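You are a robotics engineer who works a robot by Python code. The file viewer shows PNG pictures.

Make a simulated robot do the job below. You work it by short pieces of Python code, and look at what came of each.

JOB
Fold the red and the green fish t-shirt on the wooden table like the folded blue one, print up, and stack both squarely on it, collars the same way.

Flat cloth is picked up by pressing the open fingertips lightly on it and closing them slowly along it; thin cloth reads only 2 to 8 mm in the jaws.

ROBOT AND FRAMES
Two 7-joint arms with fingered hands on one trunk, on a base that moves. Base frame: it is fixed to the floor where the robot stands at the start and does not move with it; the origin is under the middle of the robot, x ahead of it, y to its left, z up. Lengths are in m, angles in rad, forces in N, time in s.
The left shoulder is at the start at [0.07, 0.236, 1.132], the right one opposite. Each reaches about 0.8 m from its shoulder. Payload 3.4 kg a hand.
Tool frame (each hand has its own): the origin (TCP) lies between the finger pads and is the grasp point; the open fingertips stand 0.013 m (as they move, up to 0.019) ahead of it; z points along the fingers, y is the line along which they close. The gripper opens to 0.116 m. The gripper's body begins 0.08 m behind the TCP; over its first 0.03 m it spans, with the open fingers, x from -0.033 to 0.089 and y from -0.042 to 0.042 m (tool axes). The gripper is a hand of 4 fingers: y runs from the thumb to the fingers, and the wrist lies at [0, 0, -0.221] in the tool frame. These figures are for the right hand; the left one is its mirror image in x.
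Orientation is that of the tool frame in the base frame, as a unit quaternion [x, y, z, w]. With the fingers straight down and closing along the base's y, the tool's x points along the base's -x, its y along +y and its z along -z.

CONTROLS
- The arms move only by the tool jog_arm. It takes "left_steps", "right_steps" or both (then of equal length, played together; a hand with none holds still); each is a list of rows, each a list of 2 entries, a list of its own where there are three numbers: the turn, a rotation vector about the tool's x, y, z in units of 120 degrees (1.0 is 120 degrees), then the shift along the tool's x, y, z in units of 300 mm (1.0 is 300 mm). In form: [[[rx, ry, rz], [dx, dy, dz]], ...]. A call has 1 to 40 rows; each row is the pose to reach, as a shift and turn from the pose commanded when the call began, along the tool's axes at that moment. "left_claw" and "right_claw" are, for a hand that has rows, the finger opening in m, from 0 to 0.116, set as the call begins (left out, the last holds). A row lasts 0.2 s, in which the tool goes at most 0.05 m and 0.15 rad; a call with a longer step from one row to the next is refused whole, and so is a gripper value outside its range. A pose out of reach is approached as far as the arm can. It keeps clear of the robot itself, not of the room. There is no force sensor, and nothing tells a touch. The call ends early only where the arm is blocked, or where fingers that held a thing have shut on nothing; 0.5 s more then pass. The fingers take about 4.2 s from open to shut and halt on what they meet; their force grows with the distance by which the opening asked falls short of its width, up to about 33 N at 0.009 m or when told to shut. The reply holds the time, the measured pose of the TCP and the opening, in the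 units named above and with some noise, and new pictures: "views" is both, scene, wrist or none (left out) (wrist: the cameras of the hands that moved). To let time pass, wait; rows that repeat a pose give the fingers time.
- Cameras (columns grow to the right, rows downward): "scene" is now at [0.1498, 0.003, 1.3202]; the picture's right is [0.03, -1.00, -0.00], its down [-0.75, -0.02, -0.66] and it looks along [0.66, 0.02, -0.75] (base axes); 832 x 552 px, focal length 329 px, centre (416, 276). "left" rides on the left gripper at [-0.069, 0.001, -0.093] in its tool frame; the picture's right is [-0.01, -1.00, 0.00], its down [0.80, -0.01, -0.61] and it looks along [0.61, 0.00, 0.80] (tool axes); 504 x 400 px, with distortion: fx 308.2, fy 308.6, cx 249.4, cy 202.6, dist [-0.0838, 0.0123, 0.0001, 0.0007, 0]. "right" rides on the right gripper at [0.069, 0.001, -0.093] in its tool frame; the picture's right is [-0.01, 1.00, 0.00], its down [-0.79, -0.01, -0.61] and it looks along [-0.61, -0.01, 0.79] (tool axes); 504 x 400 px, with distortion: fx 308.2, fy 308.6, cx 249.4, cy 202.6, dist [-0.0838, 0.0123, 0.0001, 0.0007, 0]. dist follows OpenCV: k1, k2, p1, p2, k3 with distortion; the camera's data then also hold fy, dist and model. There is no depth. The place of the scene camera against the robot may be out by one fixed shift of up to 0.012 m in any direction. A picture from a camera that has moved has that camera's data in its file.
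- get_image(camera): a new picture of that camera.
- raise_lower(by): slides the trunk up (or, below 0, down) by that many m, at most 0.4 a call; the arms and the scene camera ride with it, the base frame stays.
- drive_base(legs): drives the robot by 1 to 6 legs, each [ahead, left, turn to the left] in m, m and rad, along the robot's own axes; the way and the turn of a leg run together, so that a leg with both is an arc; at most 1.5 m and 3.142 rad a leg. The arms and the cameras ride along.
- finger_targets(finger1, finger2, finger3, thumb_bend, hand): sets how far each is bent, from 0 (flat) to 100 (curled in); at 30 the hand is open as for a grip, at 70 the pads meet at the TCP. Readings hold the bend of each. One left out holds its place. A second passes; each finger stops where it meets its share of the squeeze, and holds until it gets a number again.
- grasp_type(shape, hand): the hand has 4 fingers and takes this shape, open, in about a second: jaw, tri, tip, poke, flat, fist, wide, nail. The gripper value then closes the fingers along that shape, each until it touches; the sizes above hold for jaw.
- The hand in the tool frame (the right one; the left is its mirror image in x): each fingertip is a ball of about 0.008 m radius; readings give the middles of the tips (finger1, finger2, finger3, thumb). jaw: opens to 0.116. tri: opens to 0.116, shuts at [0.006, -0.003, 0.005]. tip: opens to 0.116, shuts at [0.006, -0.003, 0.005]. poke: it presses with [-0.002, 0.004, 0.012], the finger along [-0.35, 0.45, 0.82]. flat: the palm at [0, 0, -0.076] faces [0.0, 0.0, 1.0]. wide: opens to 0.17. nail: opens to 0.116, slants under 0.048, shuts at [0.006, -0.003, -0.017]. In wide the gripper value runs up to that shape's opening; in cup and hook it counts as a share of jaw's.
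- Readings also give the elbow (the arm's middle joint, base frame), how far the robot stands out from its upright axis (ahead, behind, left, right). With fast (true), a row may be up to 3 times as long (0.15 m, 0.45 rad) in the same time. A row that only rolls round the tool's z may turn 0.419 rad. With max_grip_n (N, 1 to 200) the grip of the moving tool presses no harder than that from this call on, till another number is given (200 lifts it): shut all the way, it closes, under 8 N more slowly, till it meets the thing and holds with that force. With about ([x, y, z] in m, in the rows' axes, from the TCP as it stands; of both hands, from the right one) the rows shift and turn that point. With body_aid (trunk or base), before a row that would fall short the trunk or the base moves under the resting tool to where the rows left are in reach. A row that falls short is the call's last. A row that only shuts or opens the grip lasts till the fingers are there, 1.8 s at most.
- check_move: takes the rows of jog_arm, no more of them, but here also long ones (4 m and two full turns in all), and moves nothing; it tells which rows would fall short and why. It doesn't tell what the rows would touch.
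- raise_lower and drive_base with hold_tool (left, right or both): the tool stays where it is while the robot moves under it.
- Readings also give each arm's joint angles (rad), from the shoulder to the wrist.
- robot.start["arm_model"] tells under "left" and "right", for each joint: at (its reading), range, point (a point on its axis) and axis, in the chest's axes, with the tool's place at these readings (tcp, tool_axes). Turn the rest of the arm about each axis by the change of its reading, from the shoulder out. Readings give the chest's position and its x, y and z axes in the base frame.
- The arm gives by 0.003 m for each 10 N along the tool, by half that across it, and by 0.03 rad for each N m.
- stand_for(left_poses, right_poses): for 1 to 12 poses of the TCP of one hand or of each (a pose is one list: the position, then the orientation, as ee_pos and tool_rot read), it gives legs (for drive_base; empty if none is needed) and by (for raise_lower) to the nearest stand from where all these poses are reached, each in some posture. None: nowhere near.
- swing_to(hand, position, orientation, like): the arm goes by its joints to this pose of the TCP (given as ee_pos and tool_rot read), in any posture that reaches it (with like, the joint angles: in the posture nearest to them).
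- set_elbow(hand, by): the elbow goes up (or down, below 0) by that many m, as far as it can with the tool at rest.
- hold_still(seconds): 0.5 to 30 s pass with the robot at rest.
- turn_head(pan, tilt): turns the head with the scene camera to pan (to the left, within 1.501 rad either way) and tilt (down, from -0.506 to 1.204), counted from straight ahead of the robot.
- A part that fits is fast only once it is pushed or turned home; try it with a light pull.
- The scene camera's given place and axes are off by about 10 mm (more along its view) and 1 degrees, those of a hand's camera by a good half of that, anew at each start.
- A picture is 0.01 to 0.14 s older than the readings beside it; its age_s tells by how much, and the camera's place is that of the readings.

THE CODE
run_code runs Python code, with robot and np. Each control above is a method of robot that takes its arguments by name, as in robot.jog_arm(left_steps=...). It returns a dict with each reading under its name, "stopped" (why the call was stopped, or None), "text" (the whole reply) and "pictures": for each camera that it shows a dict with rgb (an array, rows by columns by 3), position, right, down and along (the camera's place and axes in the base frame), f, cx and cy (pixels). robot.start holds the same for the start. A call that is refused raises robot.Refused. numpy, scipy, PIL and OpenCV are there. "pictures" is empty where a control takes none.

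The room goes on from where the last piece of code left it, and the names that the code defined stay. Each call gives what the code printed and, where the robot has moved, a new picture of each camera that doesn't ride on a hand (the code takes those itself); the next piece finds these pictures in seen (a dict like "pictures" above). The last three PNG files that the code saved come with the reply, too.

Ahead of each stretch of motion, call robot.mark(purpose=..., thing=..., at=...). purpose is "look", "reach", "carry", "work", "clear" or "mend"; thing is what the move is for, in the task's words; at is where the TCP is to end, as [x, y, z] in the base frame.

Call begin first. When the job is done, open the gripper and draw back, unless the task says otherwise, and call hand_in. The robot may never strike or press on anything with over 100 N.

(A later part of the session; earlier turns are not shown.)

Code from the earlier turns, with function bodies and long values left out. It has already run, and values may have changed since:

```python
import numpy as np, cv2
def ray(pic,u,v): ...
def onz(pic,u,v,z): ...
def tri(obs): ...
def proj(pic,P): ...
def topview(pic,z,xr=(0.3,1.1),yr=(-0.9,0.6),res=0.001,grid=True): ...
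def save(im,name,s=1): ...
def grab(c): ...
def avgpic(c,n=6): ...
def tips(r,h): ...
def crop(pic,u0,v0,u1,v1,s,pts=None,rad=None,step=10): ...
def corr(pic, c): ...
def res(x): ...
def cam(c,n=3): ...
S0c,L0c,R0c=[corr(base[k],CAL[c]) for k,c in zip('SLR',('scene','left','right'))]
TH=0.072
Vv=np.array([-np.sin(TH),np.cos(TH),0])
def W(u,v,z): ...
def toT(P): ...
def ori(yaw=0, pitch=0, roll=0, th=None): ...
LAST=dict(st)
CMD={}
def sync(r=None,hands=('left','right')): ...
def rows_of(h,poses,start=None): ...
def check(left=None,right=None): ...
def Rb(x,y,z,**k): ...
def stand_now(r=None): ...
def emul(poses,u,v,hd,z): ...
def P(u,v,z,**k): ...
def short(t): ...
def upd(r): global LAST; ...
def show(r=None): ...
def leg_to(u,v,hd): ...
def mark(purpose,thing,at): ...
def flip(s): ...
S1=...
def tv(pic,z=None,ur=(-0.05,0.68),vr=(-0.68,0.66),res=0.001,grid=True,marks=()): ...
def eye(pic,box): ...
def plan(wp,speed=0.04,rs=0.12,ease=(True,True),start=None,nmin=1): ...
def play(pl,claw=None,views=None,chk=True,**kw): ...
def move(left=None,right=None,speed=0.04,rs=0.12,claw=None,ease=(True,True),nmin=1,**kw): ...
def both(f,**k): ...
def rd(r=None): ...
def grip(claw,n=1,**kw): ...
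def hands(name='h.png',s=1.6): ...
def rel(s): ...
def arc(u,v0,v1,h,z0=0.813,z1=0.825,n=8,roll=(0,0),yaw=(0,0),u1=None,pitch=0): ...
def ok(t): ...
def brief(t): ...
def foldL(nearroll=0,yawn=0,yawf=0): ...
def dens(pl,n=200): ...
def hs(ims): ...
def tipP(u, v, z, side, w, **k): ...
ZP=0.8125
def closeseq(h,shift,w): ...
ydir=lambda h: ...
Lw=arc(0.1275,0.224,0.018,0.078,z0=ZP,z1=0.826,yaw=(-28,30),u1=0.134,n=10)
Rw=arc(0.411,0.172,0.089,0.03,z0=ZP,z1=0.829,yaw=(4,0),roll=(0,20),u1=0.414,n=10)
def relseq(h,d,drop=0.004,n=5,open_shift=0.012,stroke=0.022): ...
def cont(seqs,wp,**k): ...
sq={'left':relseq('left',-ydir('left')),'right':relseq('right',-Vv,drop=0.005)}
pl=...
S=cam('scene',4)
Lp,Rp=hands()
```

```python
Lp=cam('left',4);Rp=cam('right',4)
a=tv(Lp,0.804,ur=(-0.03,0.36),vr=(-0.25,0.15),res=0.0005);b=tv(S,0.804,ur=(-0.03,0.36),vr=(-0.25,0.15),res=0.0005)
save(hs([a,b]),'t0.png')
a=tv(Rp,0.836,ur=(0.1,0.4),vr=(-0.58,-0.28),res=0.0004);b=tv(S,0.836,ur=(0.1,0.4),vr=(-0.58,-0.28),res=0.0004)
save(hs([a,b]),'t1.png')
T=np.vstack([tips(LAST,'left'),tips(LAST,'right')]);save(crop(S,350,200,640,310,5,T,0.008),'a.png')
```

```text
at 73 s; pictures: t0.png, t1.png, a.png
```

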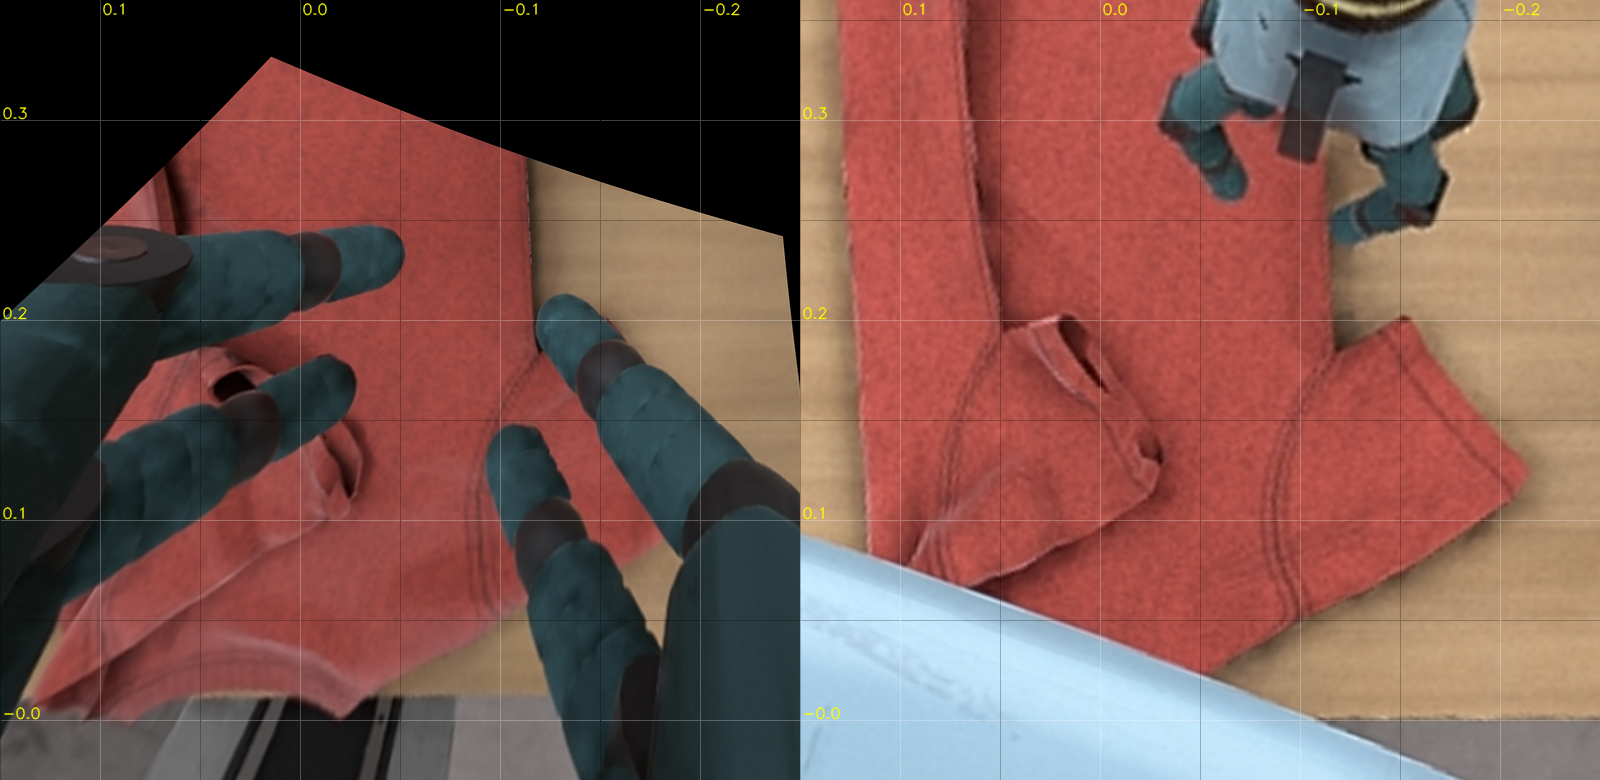

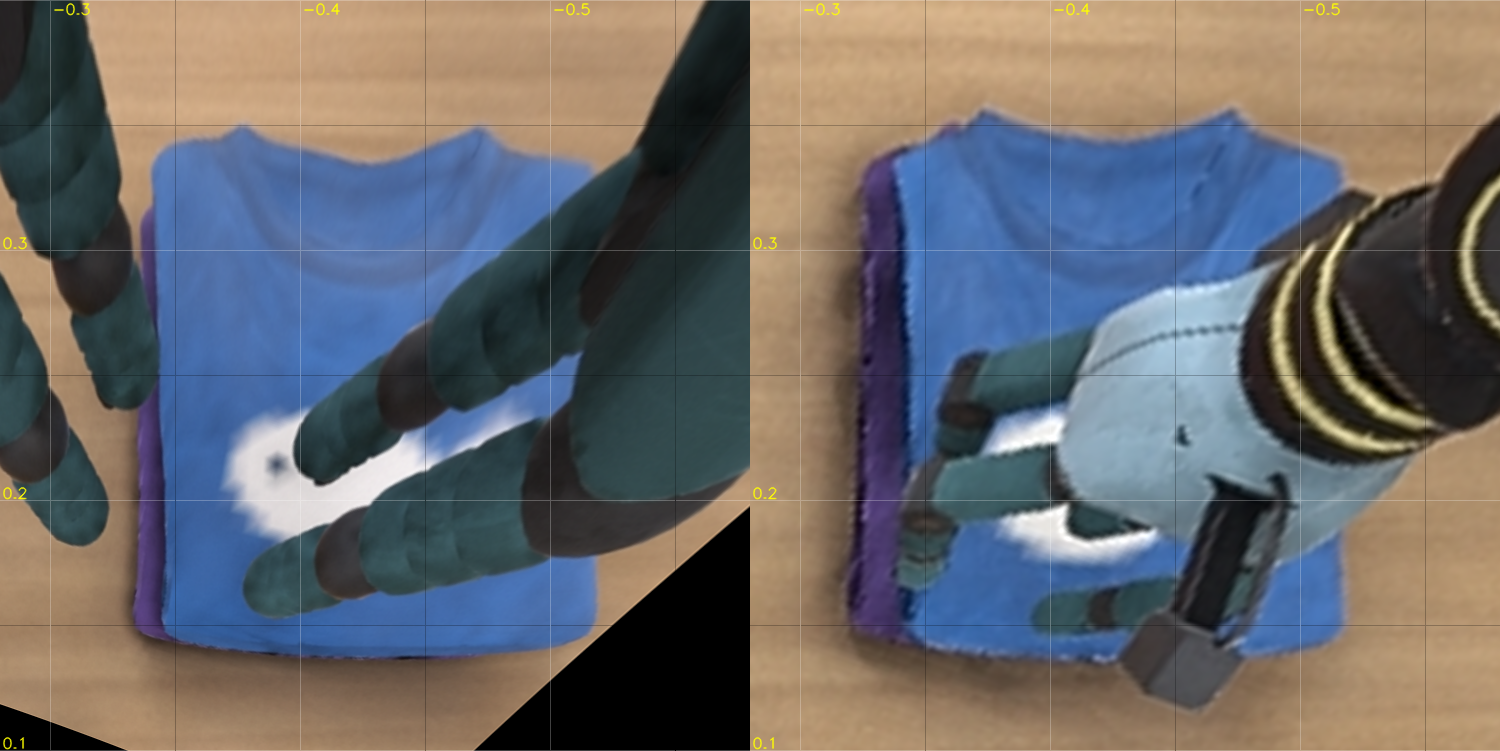

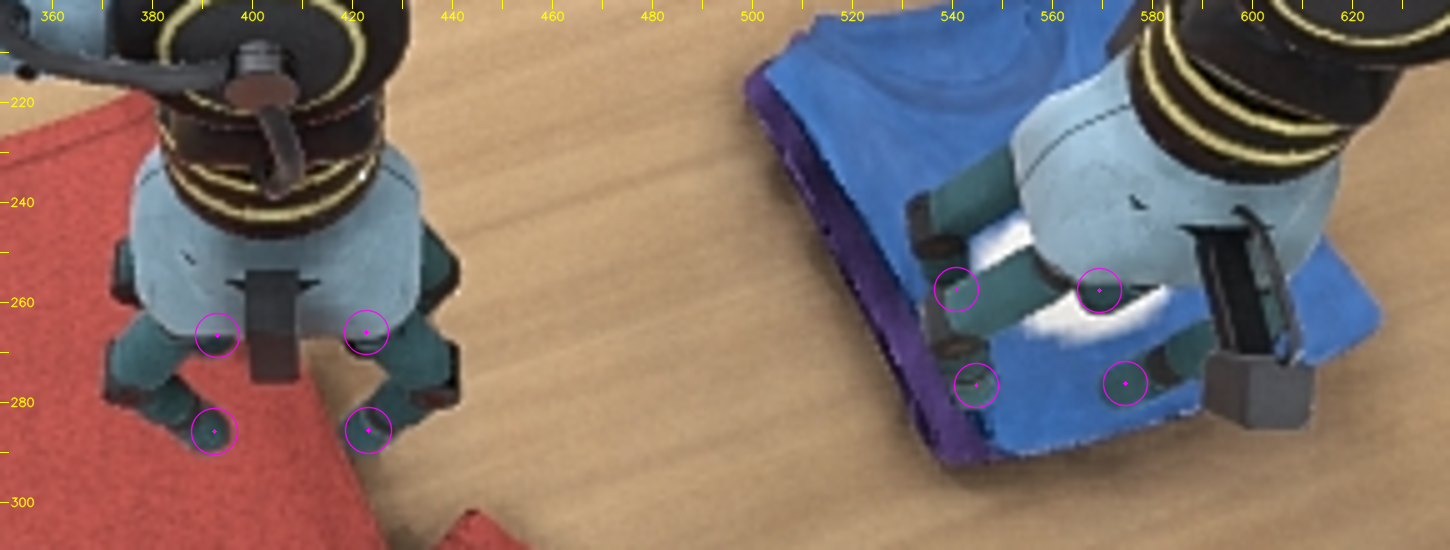

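```python
r=move(left=[P(0.37,-0.086,0.885,yaw=2),P(0.41,-0.086,0.845,yaw=3)],right=[P(0.15,-0.215,0.885,yaw=28),P(0.143,-0.178,0.845,yaw=38)]);rd()
Lp,Rp=hands()
save(hs([tv(Lp,0.803,ur=(0.32,0.5),vr=(-0.18,0.0),res=0.0003,marks=[toT(t) for t in tips(LAST,'left')]),tv(Rp,0.803,ur=(0.06,0.24),vr=(-0.27,-0.09),res=0.0003,marks=[toT(t) for t in tips(LAST,'right')])]),'t0.png')
```

```text
left cmd z 0.8450 err [ 0.0004 -0.      0.0005] rot [-0.002 -0.     0.   ] w 0.0374 bend [57.0, 57.0, 58.0, 57.0] tipz [0.8405 0.8421 0.8412 0.8418]
right cmd z 0.8450 err [ 0.0001 -0.     -0.0001] rot [0.002 0.001 0.003] w 0.0354 bend [58.0, 57.0, 58.0, 58.0] tipz [0.8397 0.8399 0.8396 0.8401]
at 76 s; pictures: scene, h.png, t0.png
```

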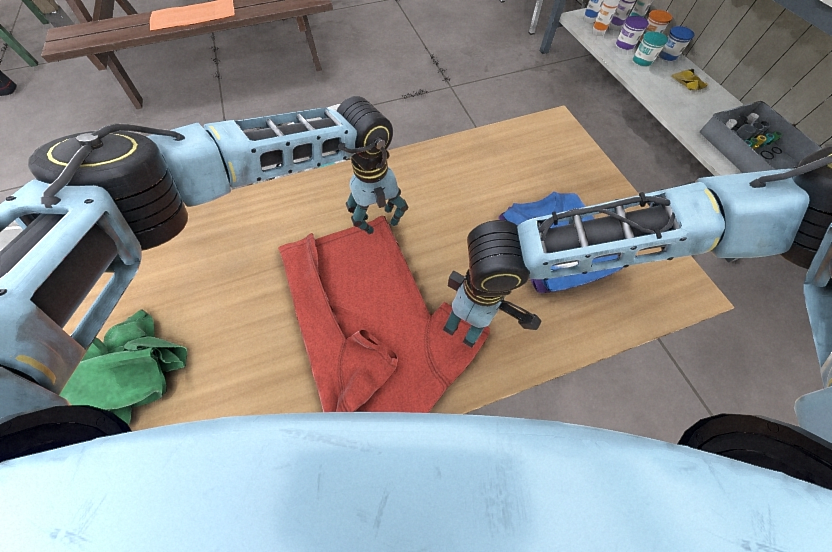

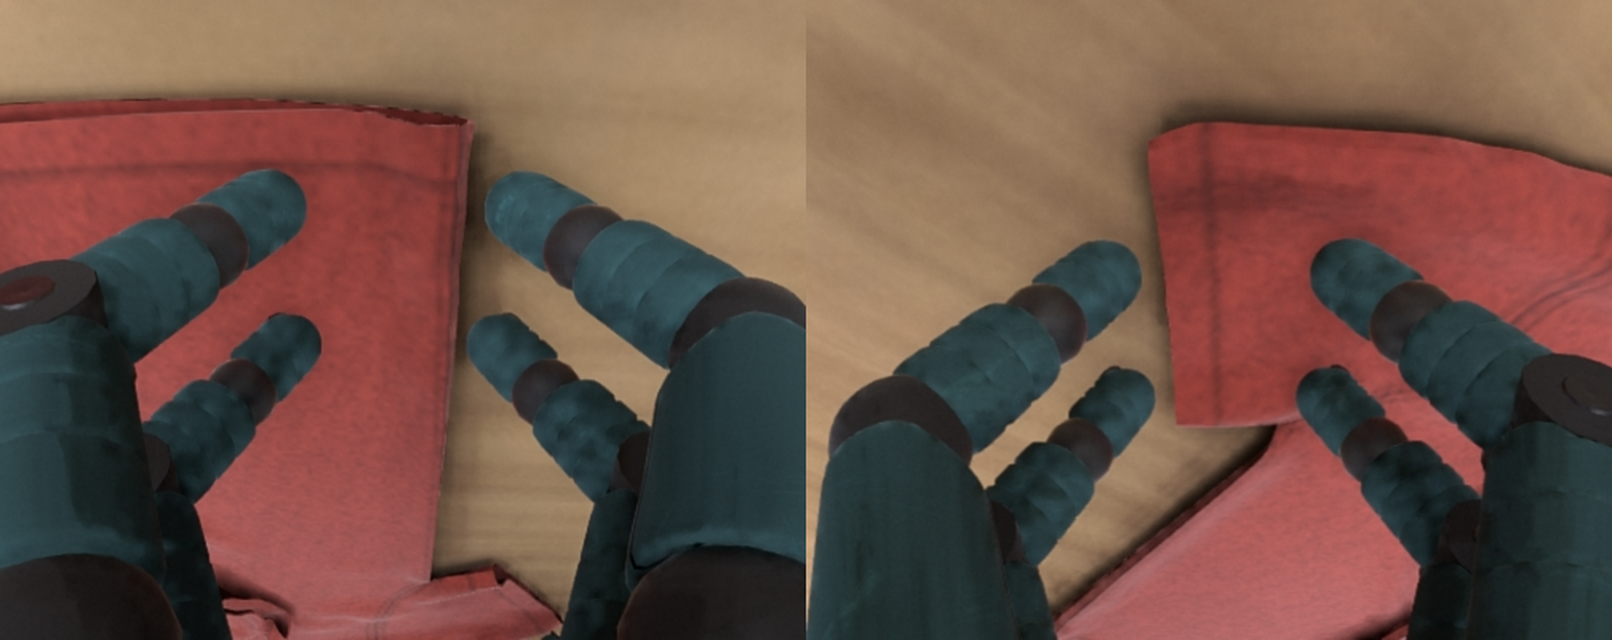

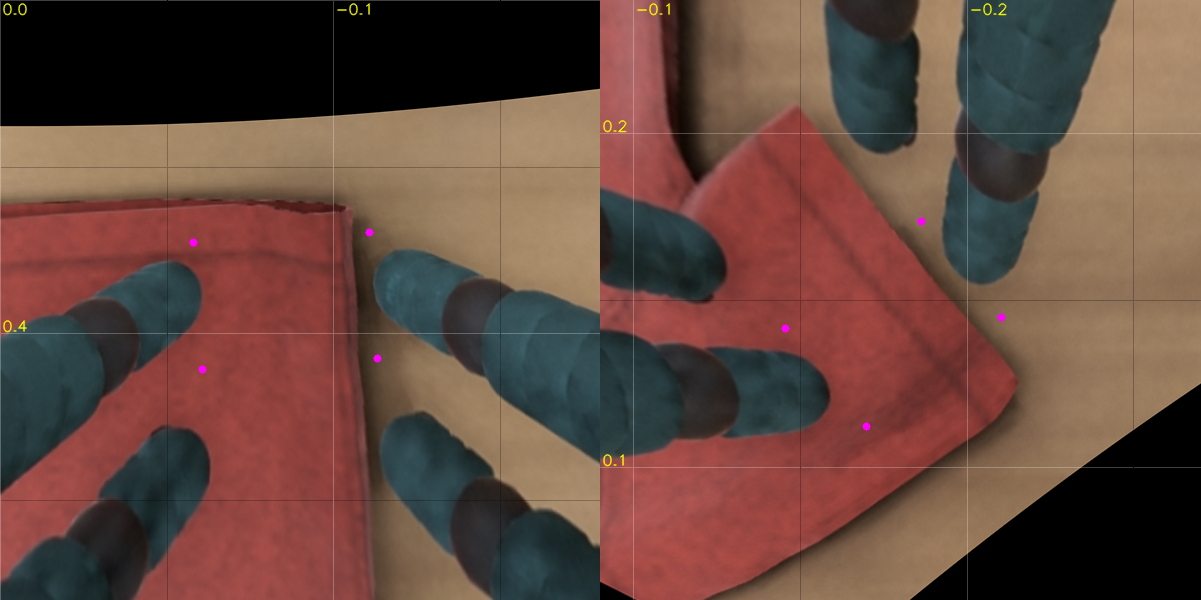

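```python
r=move(left=[P(0.407,-0.091,0.823,yaw=3),P(0.407,-0.091,ZP,yaw=3)],right=[P(0.144,-0.180,0.823,yaw=38),P(0.144,-0.180,ZP,yaw=38)],speed=0.015);rd()
r=play({h:closeseq(h,0.016*ydir(h),0.037) for h in ('left','right')},claw={'left':0.0,'right':0.0});rd()
Lp,Rp=hands();print(toT(CMD['left'][0]),toT(CMD['right'][0]))
```

```text
left cmd z 0.8125 err [-0.0003  0.0001  0.0022] rot [-0.004 -0.     0.   ] w 0.0374 bend [58.0, 57.0, 58.0, 57.0] tipz [0.8105 0.8106 0.8104 0.8109]
right cmd z 0.8125 err [-0.0006  0.0004  0.0023] rot [-0.002 -0.001  0.003] w 0.0356 bend [58.0, 58.0, 58.0, 58.0] tipz [0.8109 0.81   0.8095 0.8098]
left cmd z 0.8125 err [ 0.0001 -0.0003  0.0021] rot [-0.004 -0.002  0.   ] w 0.0 bend [65.0, 65.0, 73.0, 70.0] tipz [0.8107 0.8109 0.8107 0.8106]
right cmd z 0.8125 err [-0.      0.0005  0.003 ] rot [ 0.001 -0.002  0.003] w 0.0 bend [68.0, 68.0, 71.0, 70.0] tipz [0.8101 0.8099 0.8096 0.8092]
[ 0.4062 -0.075   0.8125] [ 0.1341 -0.1674  0.8125]
at 82 s; pictures: scene, h.png
```

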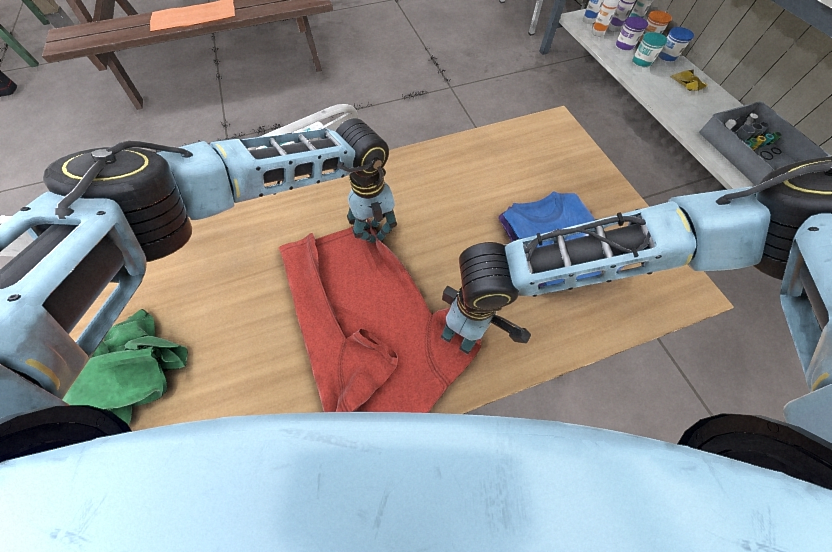

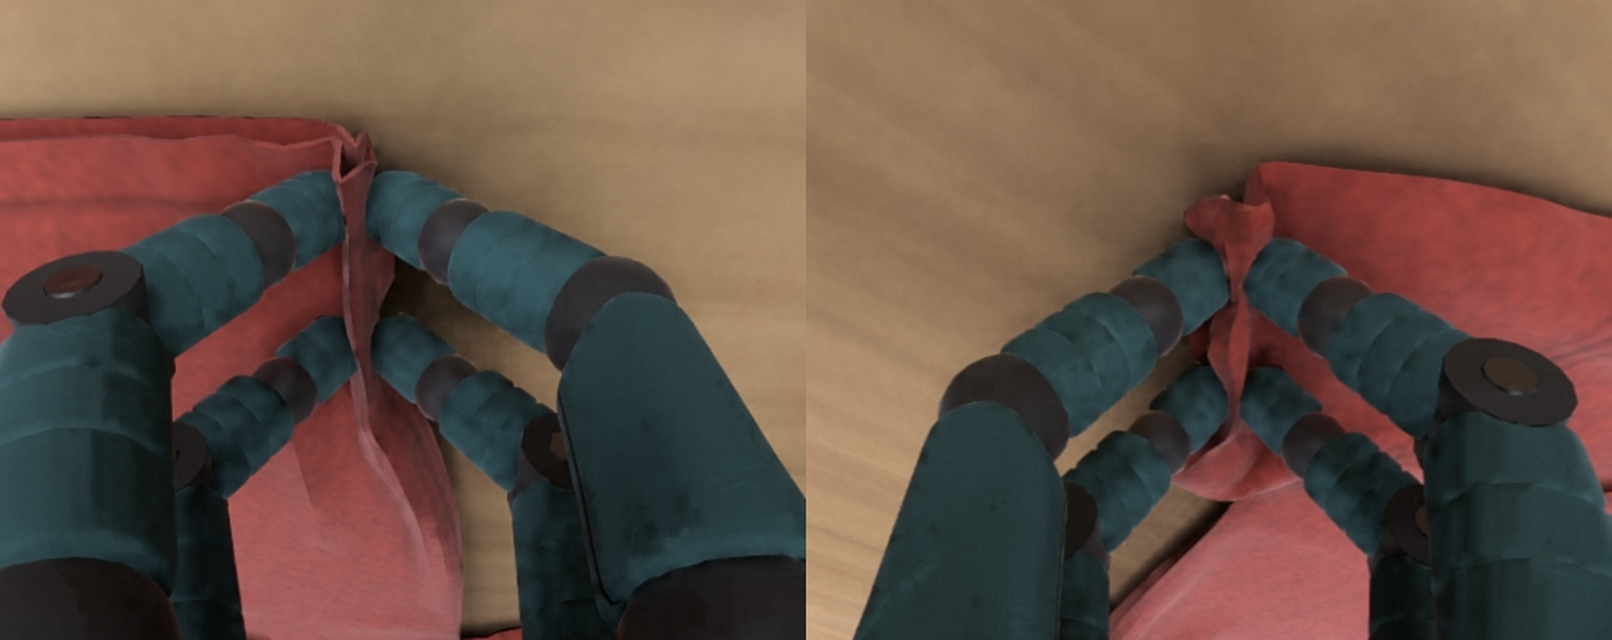

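```python
print(LAST['t'],toT(CMD['left'][0]),toT(CMD['right'][0]))
mark('work','red t-shirt: fold the right side in',W(0.123,0.036,0.832))
Lw=arc(0.4062,-0.075,-0.006,0.026,z0=ZP,z1=0.829,yaw=(3,3),roll=(0,-20),u1=0.403,n=10)
Rw=arc(0.1341,-0.1674,0.036,0.076,z0=ZP,z1=0.832,yaw=(38,-30),u1=0.124,n=10)
r=move(left=Lw,right=Rw,speed=0.02);rd()
Lp,Rp=hands();S=cam('scene',3);save(tv(S,0.805,ur=(-0.03,0.55),vr=(-0.3,0.32),res=0.0006),'t0.png')
```

```text
79.2 [ 0.4062 -0.075   0.8125] [ 0.1341 -0.1674  0.8125]
left cmd z 0.8290 err [ 0.0001 -0.0003  0.0006] rot [-0.005  0.    -0.004] w 0.0 bend [65.0, 66.0, 73.0, 70.0] tipz [0.8204 0.8214 0.8266 0.8255]
right cmd z 0.8320 err [ 0.      0.0005 -0.0007] rot [0. 0. 0.] w 0.0 bend [69.0, 68.0, 71.0, 70.0] tipz [0.8259 0.8257 0.8257 0.826 ]
at 92 s; pictures: scene, h.png, t0.png
```

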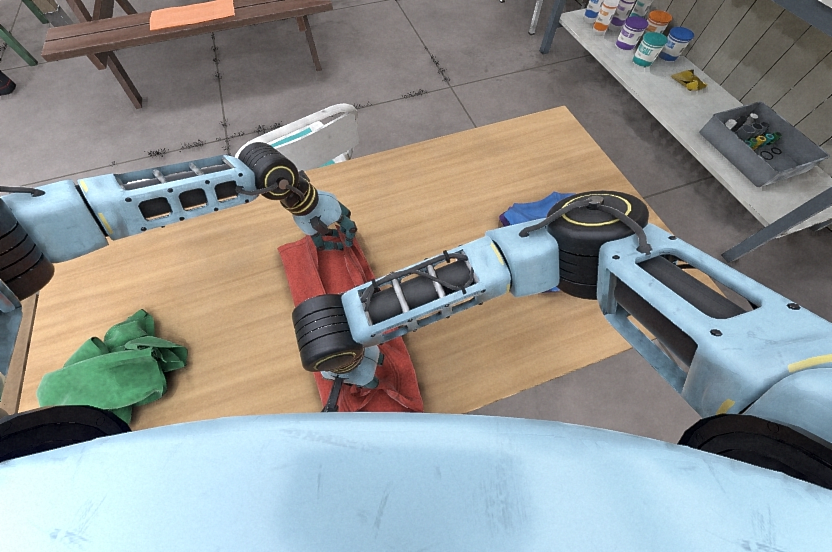

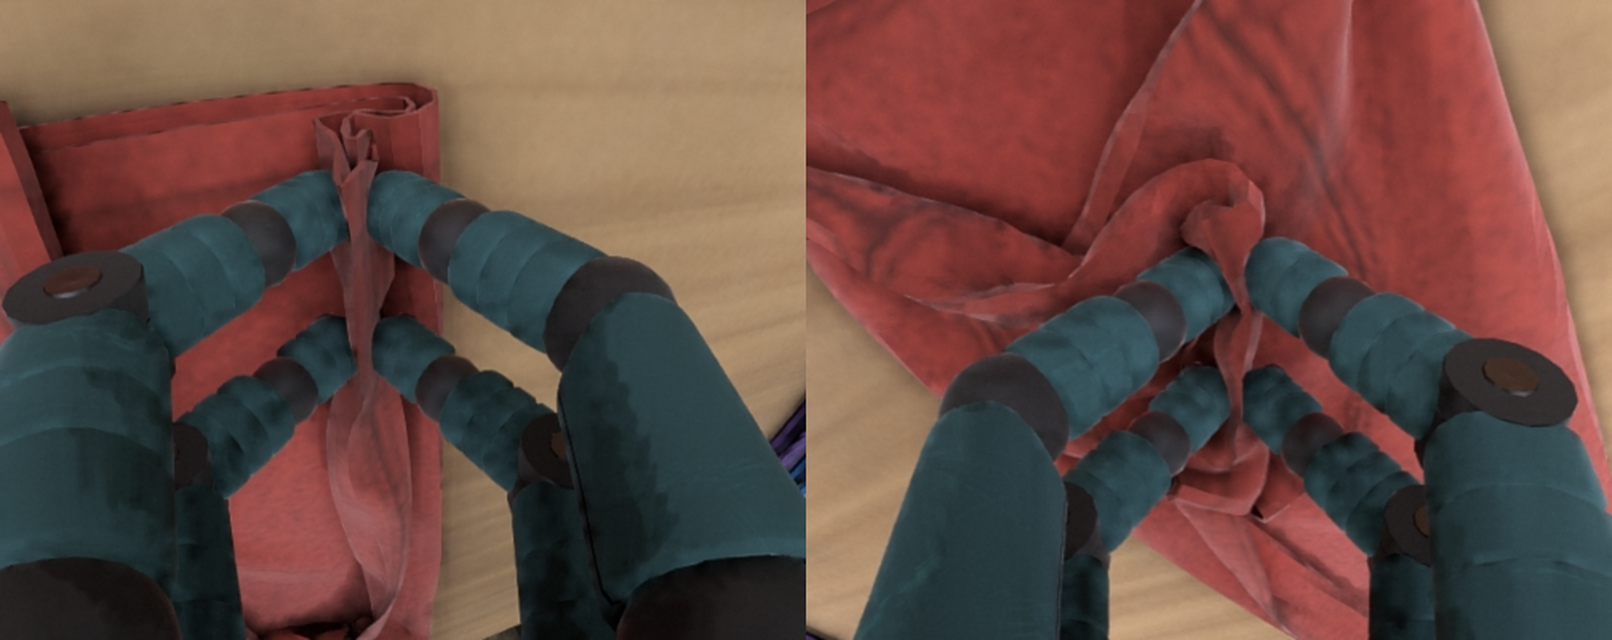

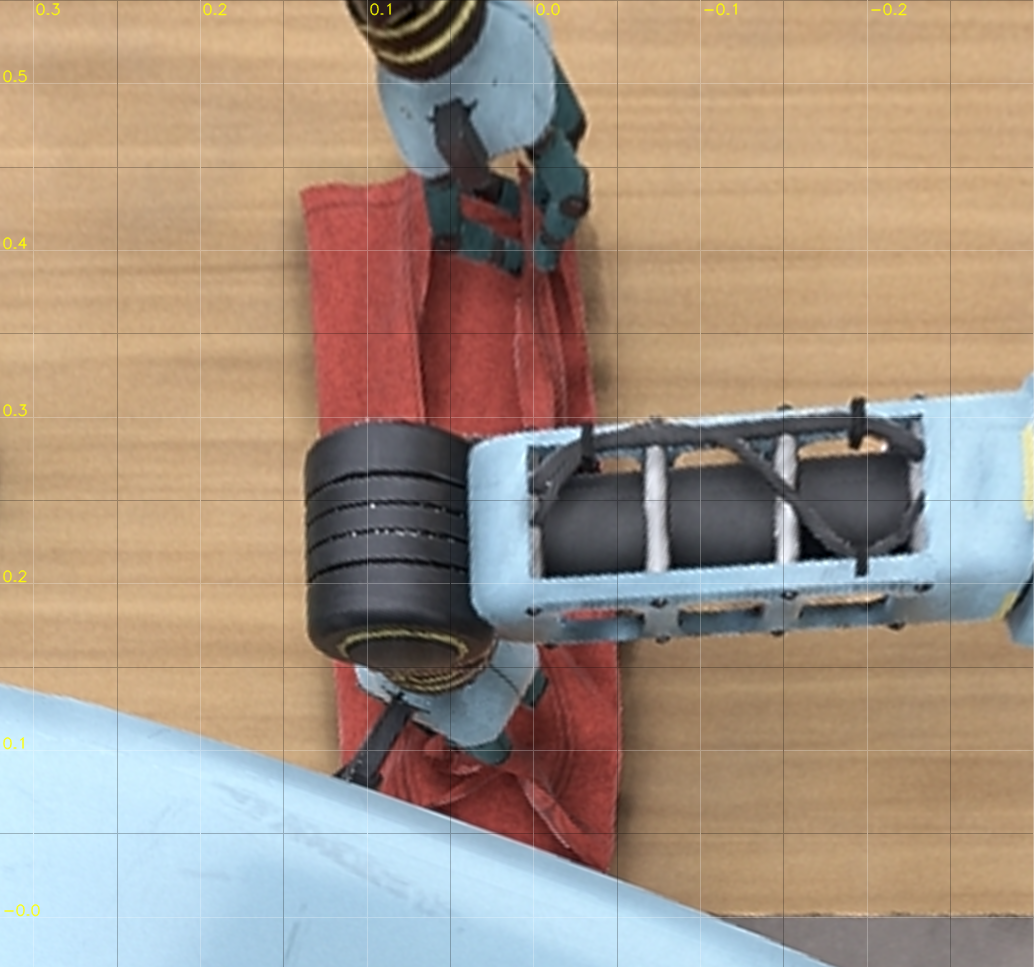

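```python
print(LAST['t'], toT(CMD['left'][0]), toT(CMD['right'][0]))
mark('clear','red t-shirt',W(0.2,-0.10,0.91))
sq={'left':relseq('left',Vv,drop=0.004,open_shift=0.008,stroke=0.026),'right':relseq('right',ydir('right'),drop=0.004)}
pl=cont(sq,{'left':[P(0.39,0.07,0.885,roll=-15,yaw=10),P(0.31,0.21,0.91,yaw=25)],'right':[P(0.15,0.05,0.885,yaw=-20),P(0.18,-0.15,0.91,yaw=20)]})
r=play(pl,claw={'left':0.036,'right':0.036});rd()
S=cam('scene',3);save(tv(S,0.806,ur=(-0.03,0.55),vr=(-0.3,0.32),res=0.0006),'t0.png');Lp,Rp=hands()
```

```text
86.2 [ 0.403 -0.006  0.829] [0.124 0.036 0.832]
left cmd z 0.9100 err [-0.0005  0.0005  0.0008] rot [0.002 0.001 0.001] w 0.0367 bend [58.0, 57.0, 57.0, 57.0] tipz [0.9063 0.9063 0.9072 0.9075]
right cmd z 0.9100 err [ 0.0002 -0.0004 -0.0004] rot [-0.006  0.001 -0.   ] w 0.0356 bend [58.0, 58.0, 58.0, 57.0] tipz [0.9052 0.9044 0.9034 0.9049]
at 97 s; pictures: scene, t0.png, h.png
```

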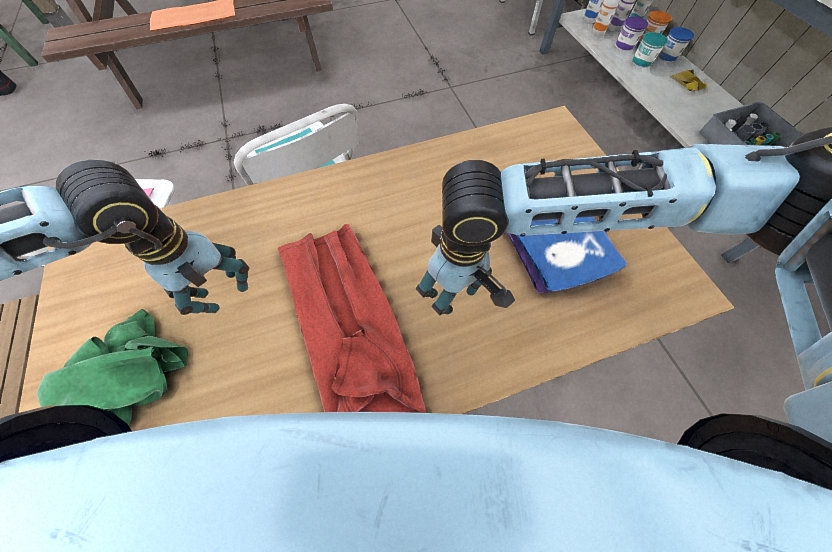

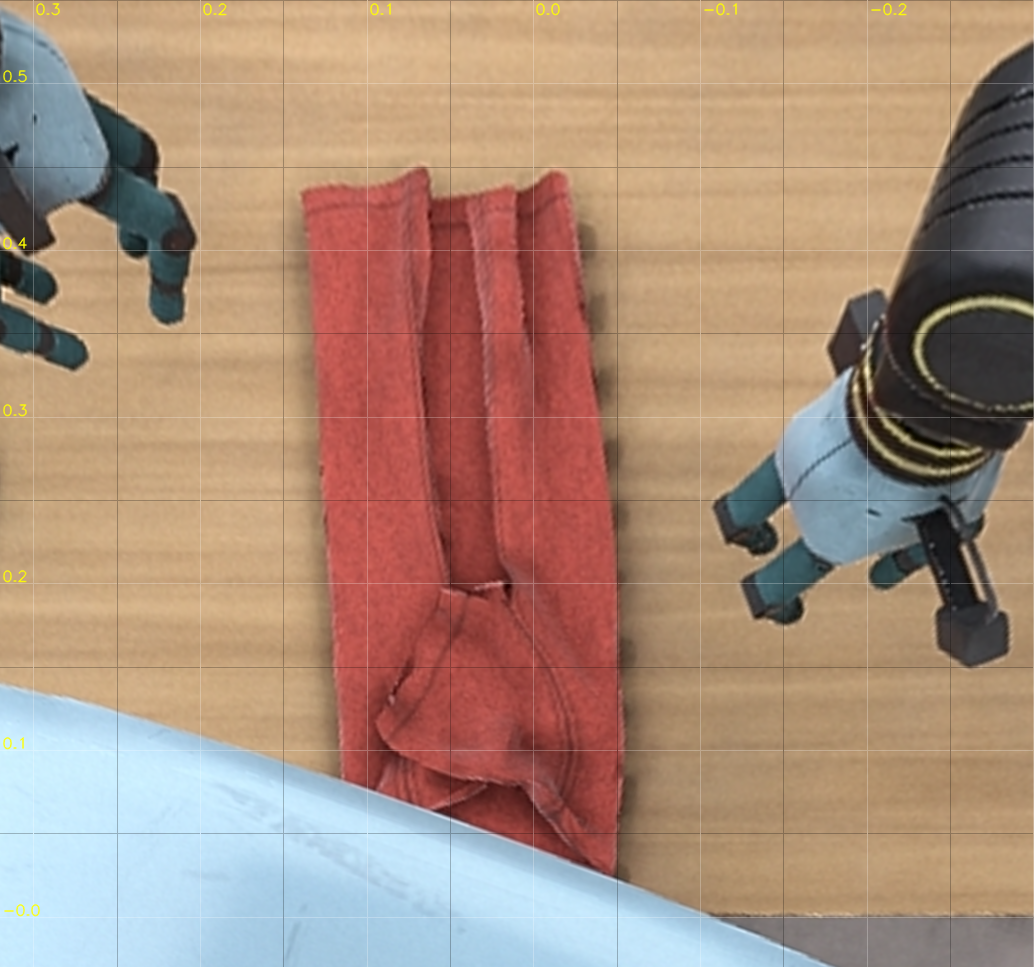

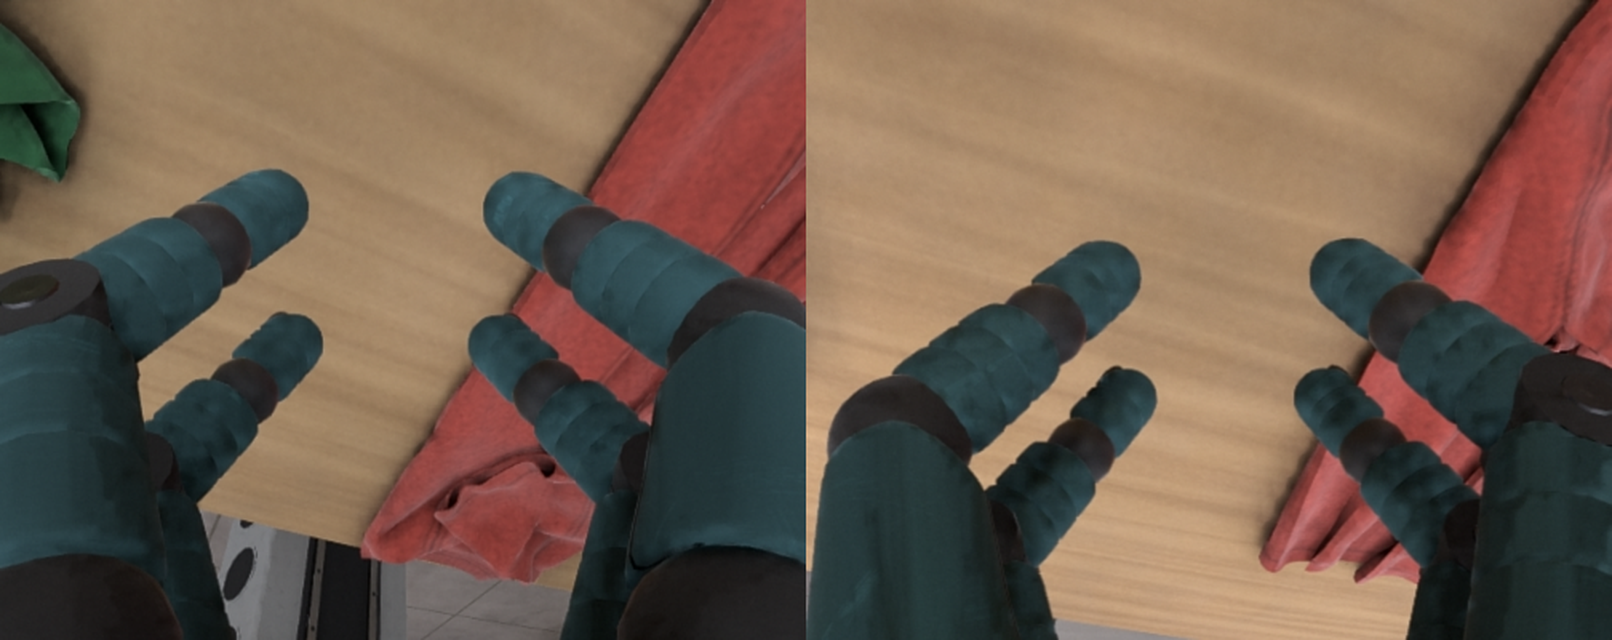

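```python
def PS(c,a,du,dv,z,yaw=0,pitch=0,roll=0):
    # pose in a strip frame with origin c=(u,v), turned by a degrees
    t=np.radians(a);u=c[0]+du*np.cos(t)-dv*np.sin(t);v=c[1]+du*np.sin(t)+dv*np.cos(t)
    return (W(u,v,z),ori(yaw=yaw,pitch=pitch,roll=roll,th=TH+t))
def half(s,c=(0,0.03),a=3.7):
    out=[PS(c,a,0.06,s*0.075,0.87,yaw=90,roll=-s*7,pitch=-10),PS(c,a,0.036,s*0.058,0.815,yaw=90,roll=-s*7)]
    for i in range(1,7):
        t=np.pi*i/6;f=(1-np.cos(t))/2
        out.append(PS(c,a,0.052+0.35*f,s*0.058,0.815+0.02*f+0.13*np.sin(t),yaw=90,roll=-s*7,pitch=-15*np.sin(t)))
    out.append(PS(c,a,0.445,s*0.058,0.84,yaw=90,roll=-s*7))
    return out
for u in (-0.13,-0.16,-0.19):
    for z in (1.18,1.233,1.28):
        print(u,z,brief(check(emul(half(1),u,0.02,3.7,z),emul(half(-1),u,0.02,3.7,z))))
```

```text
-0.13 1.18 left hand : row 1, 2, 3 (row 1: joint 4 at its end ; short by 0.113 m and 0.314 rad; another posture of the arm reaches  | right hand : row 1, 2, 3 (row 1: joint 4 at its end ; short by 0.008 m and 0.035 rad; another posture of the arm reaches
-0.13 1.233 OK
-0.13 1.28 OK
-0.16 1.18 OK
-0.16 1.233 left hand : row 9 (row 9: the arm is stretched; short by 0.004 m and 0.0 rad; the last pose is in reach with the trunk m | right hand : row 9 (row 9: the arm is stretched; short by 0.004 m and 0.0 rad; the last pose is in reach with the trunk 
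-0.16 1.28 left hand : row 9 (row 9: the arm is stretched; short by 0.023 m and 0.0 rad; the last pose is in reach with the trunk m | right hand : row 9 (row 9: the arm is stretched; short by 0.023 m and 0.0 rad; the last pose is in reach with the trunk 
-0.19 1.18 left hand : row 9 (row 9: the arm is stretched; short by 0.021 m and 0.0 rad; no clear posture reaches the last pose fro | right hand : row 9 (row 9: the arm is stretched; short by 0.02 m and 0.0 rad; no clear posture reaches the last pose fro
-0.19 1.233 left hand : row 9 (row 9: the arm is stretched; short by 0.036 m and 0.0 rad; no clear posture reaches the last pose fro | right hand : row 9 (row 9: the arm is stretched; short by 0.035 m and 0.0 rad; no clear posture reaches the last pose fr
-0.19 1.28 left hand : row 8, 9 (row 8: the arm is stretched; short by 0.035 m and 0.07 rad; no clear posture reaches the last pose | right hand : row 8, 9 (row 8: the arm is stretched; short by 0.03 m and 0.052 rad; no clear posture reaches the last pos
at 97 s; pictures: scene
```

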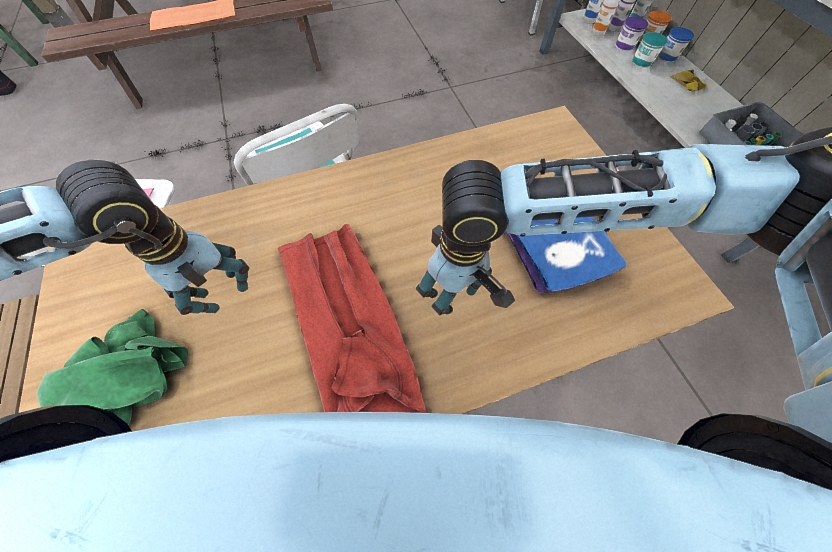

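```python
zs=[]
for nm,a,b in (('A',(319,250),(221,381)),('B',(233,277),(118,416)),('C',(282,231),(186,353)),('D',(311,231),(231,341)),('E',(256,263),(145,396)),('F',(334,275),(238,408)),('G',(238,303),(121,444))):
    p,e=tri([(S0c,*a),(S1,*b)]);print(nm,toT(p),e);zs.append(p[2])
if max(zs)<0.885:
    mark('reach','red t-shirt shoulders',W(0.036,0.09,ZP))
    r=upd(robot.drive_base(legs=[leg_to(-0.15,0.02,3.7)]));sync();show()
    S=cam('scene',4);save(tv(S,0.805,ur=(-0.03,0.5),vr=(-0.15,0.25),res=0.0004),'t0.png')
```

```text
A [0.2708 0.3594 0.8506] [0.0005, 0.0005]
B [0.2057 0.517  0.8431] [0.001, 0.001]
C [0.3179 0.4427 0.8633] [0.0003, 0.0003]
D [0.3759 0.4025 0.8119] [0.0012, 0.0012]
E [0.2379 0.4812 0.8503] [0.0016, 0.0016]
F [0.2379 0.3318 0.8082] [0.0007, 0.0007]
G [0.1697 0.5112 0.8076] [0.0007, 0.0007]
left T [0.1693 0.3614 0.9104] err [0. 0. 0.] rot err 0.000 w 0.0367 bend [58.0, 57.0, 57.0, 57.0] q [ 1.25  1.5  -1.61  2.26 -1.82  1.31  0.  ]
right T [ 0.1938 -0.0203  0.9097] err [0. 0. 0.] rot err 0.000 w 0.0356 bend [58.0, 58.0, 58.0, 57.0] q [ 1.39  0.58 -1.74  2.1   1.3  -1.42 -0.71]
t 99.1 stand [-0.1497  0.0218  1.2338] hd 3.5
at 99 s; pictures: scene, t0.png
```

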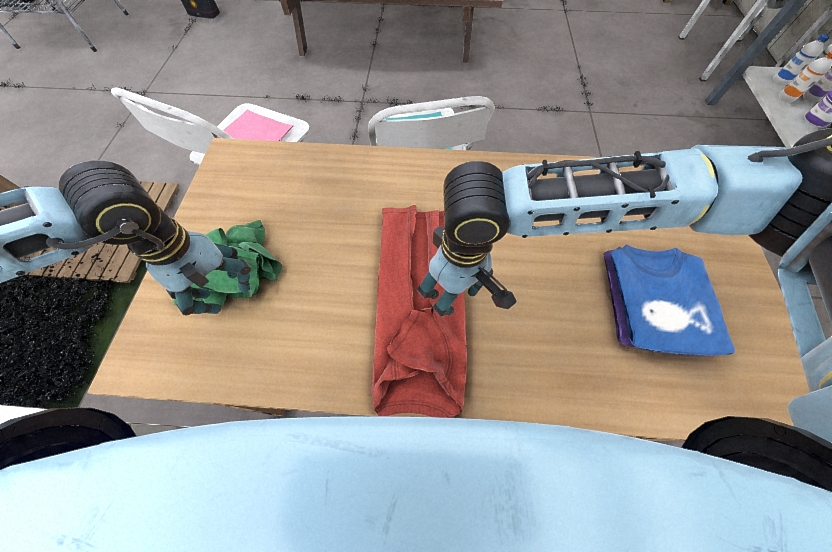

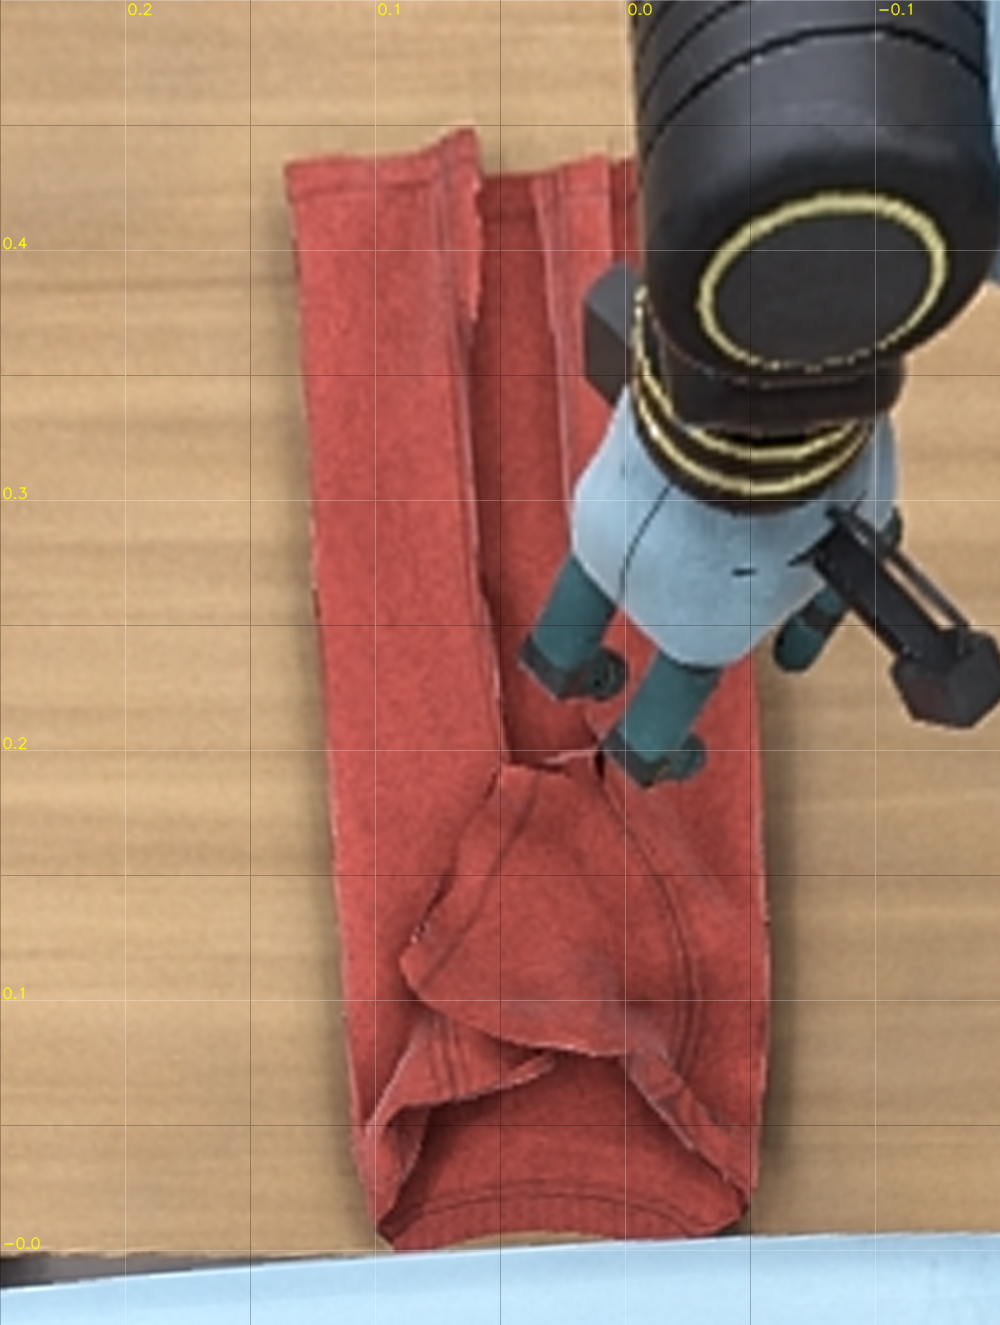

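```python
A_=3.5
def HS(s,u,z,**k):
    k.setdefault('roll',-s*9);return PS((0,0.025),A_,u,s*0.05,z,yaw=k.pop('yaw',90),**k)
r=move(left=[P(0.10,0.20,0.89,yaw=75,roll=-8,pitch=-10),HS(1,0.035,0.855,pitch=-5),HS(1,0.03,0.842)],right=[P(0.11,-0.045,0.885,yaw=72,roll=6,pitch=-5),HS(-1,0.035,0.855,pitch=-5),HS(-1,0.03,0.842)]);rd()
Lp,Rp=hands()
mk=[toT(t) for t in np.vstack([tips(LAST,'left'),tips(LAST,'right')])]
save(hs([tv(Lp,0.805,ur=(-0.04,0.14),vr=(-0.08,0.14),res=0.0003,marks=mk),tv(Rp,0.805,ur=(-0.04,0.14),vr=(-0.08,0.14),res=0.0003,marks=mk)]),'t0.png')
```

```text
left cmd z 0.8420 err [ 0.0004  0.     -0.0002] rot [-0.    -0.002  0.001] w 0.0367 bend [58.0, 57.0, 57.0, 57.0] tipz [0.8345 0.8402 0.841  0.8357]
right cmd z 0.8420 err [ 0.0005 -0.0008 -0.0001] rot [ 0.     0.002 -0.003] w 0.0356 bend [58.0, 58.0, 58.0, 57.0] tipz [0.8344 0.8395 0.8391 0.8348]
at 103 s; pictures: scene, h.png, t0.png
```

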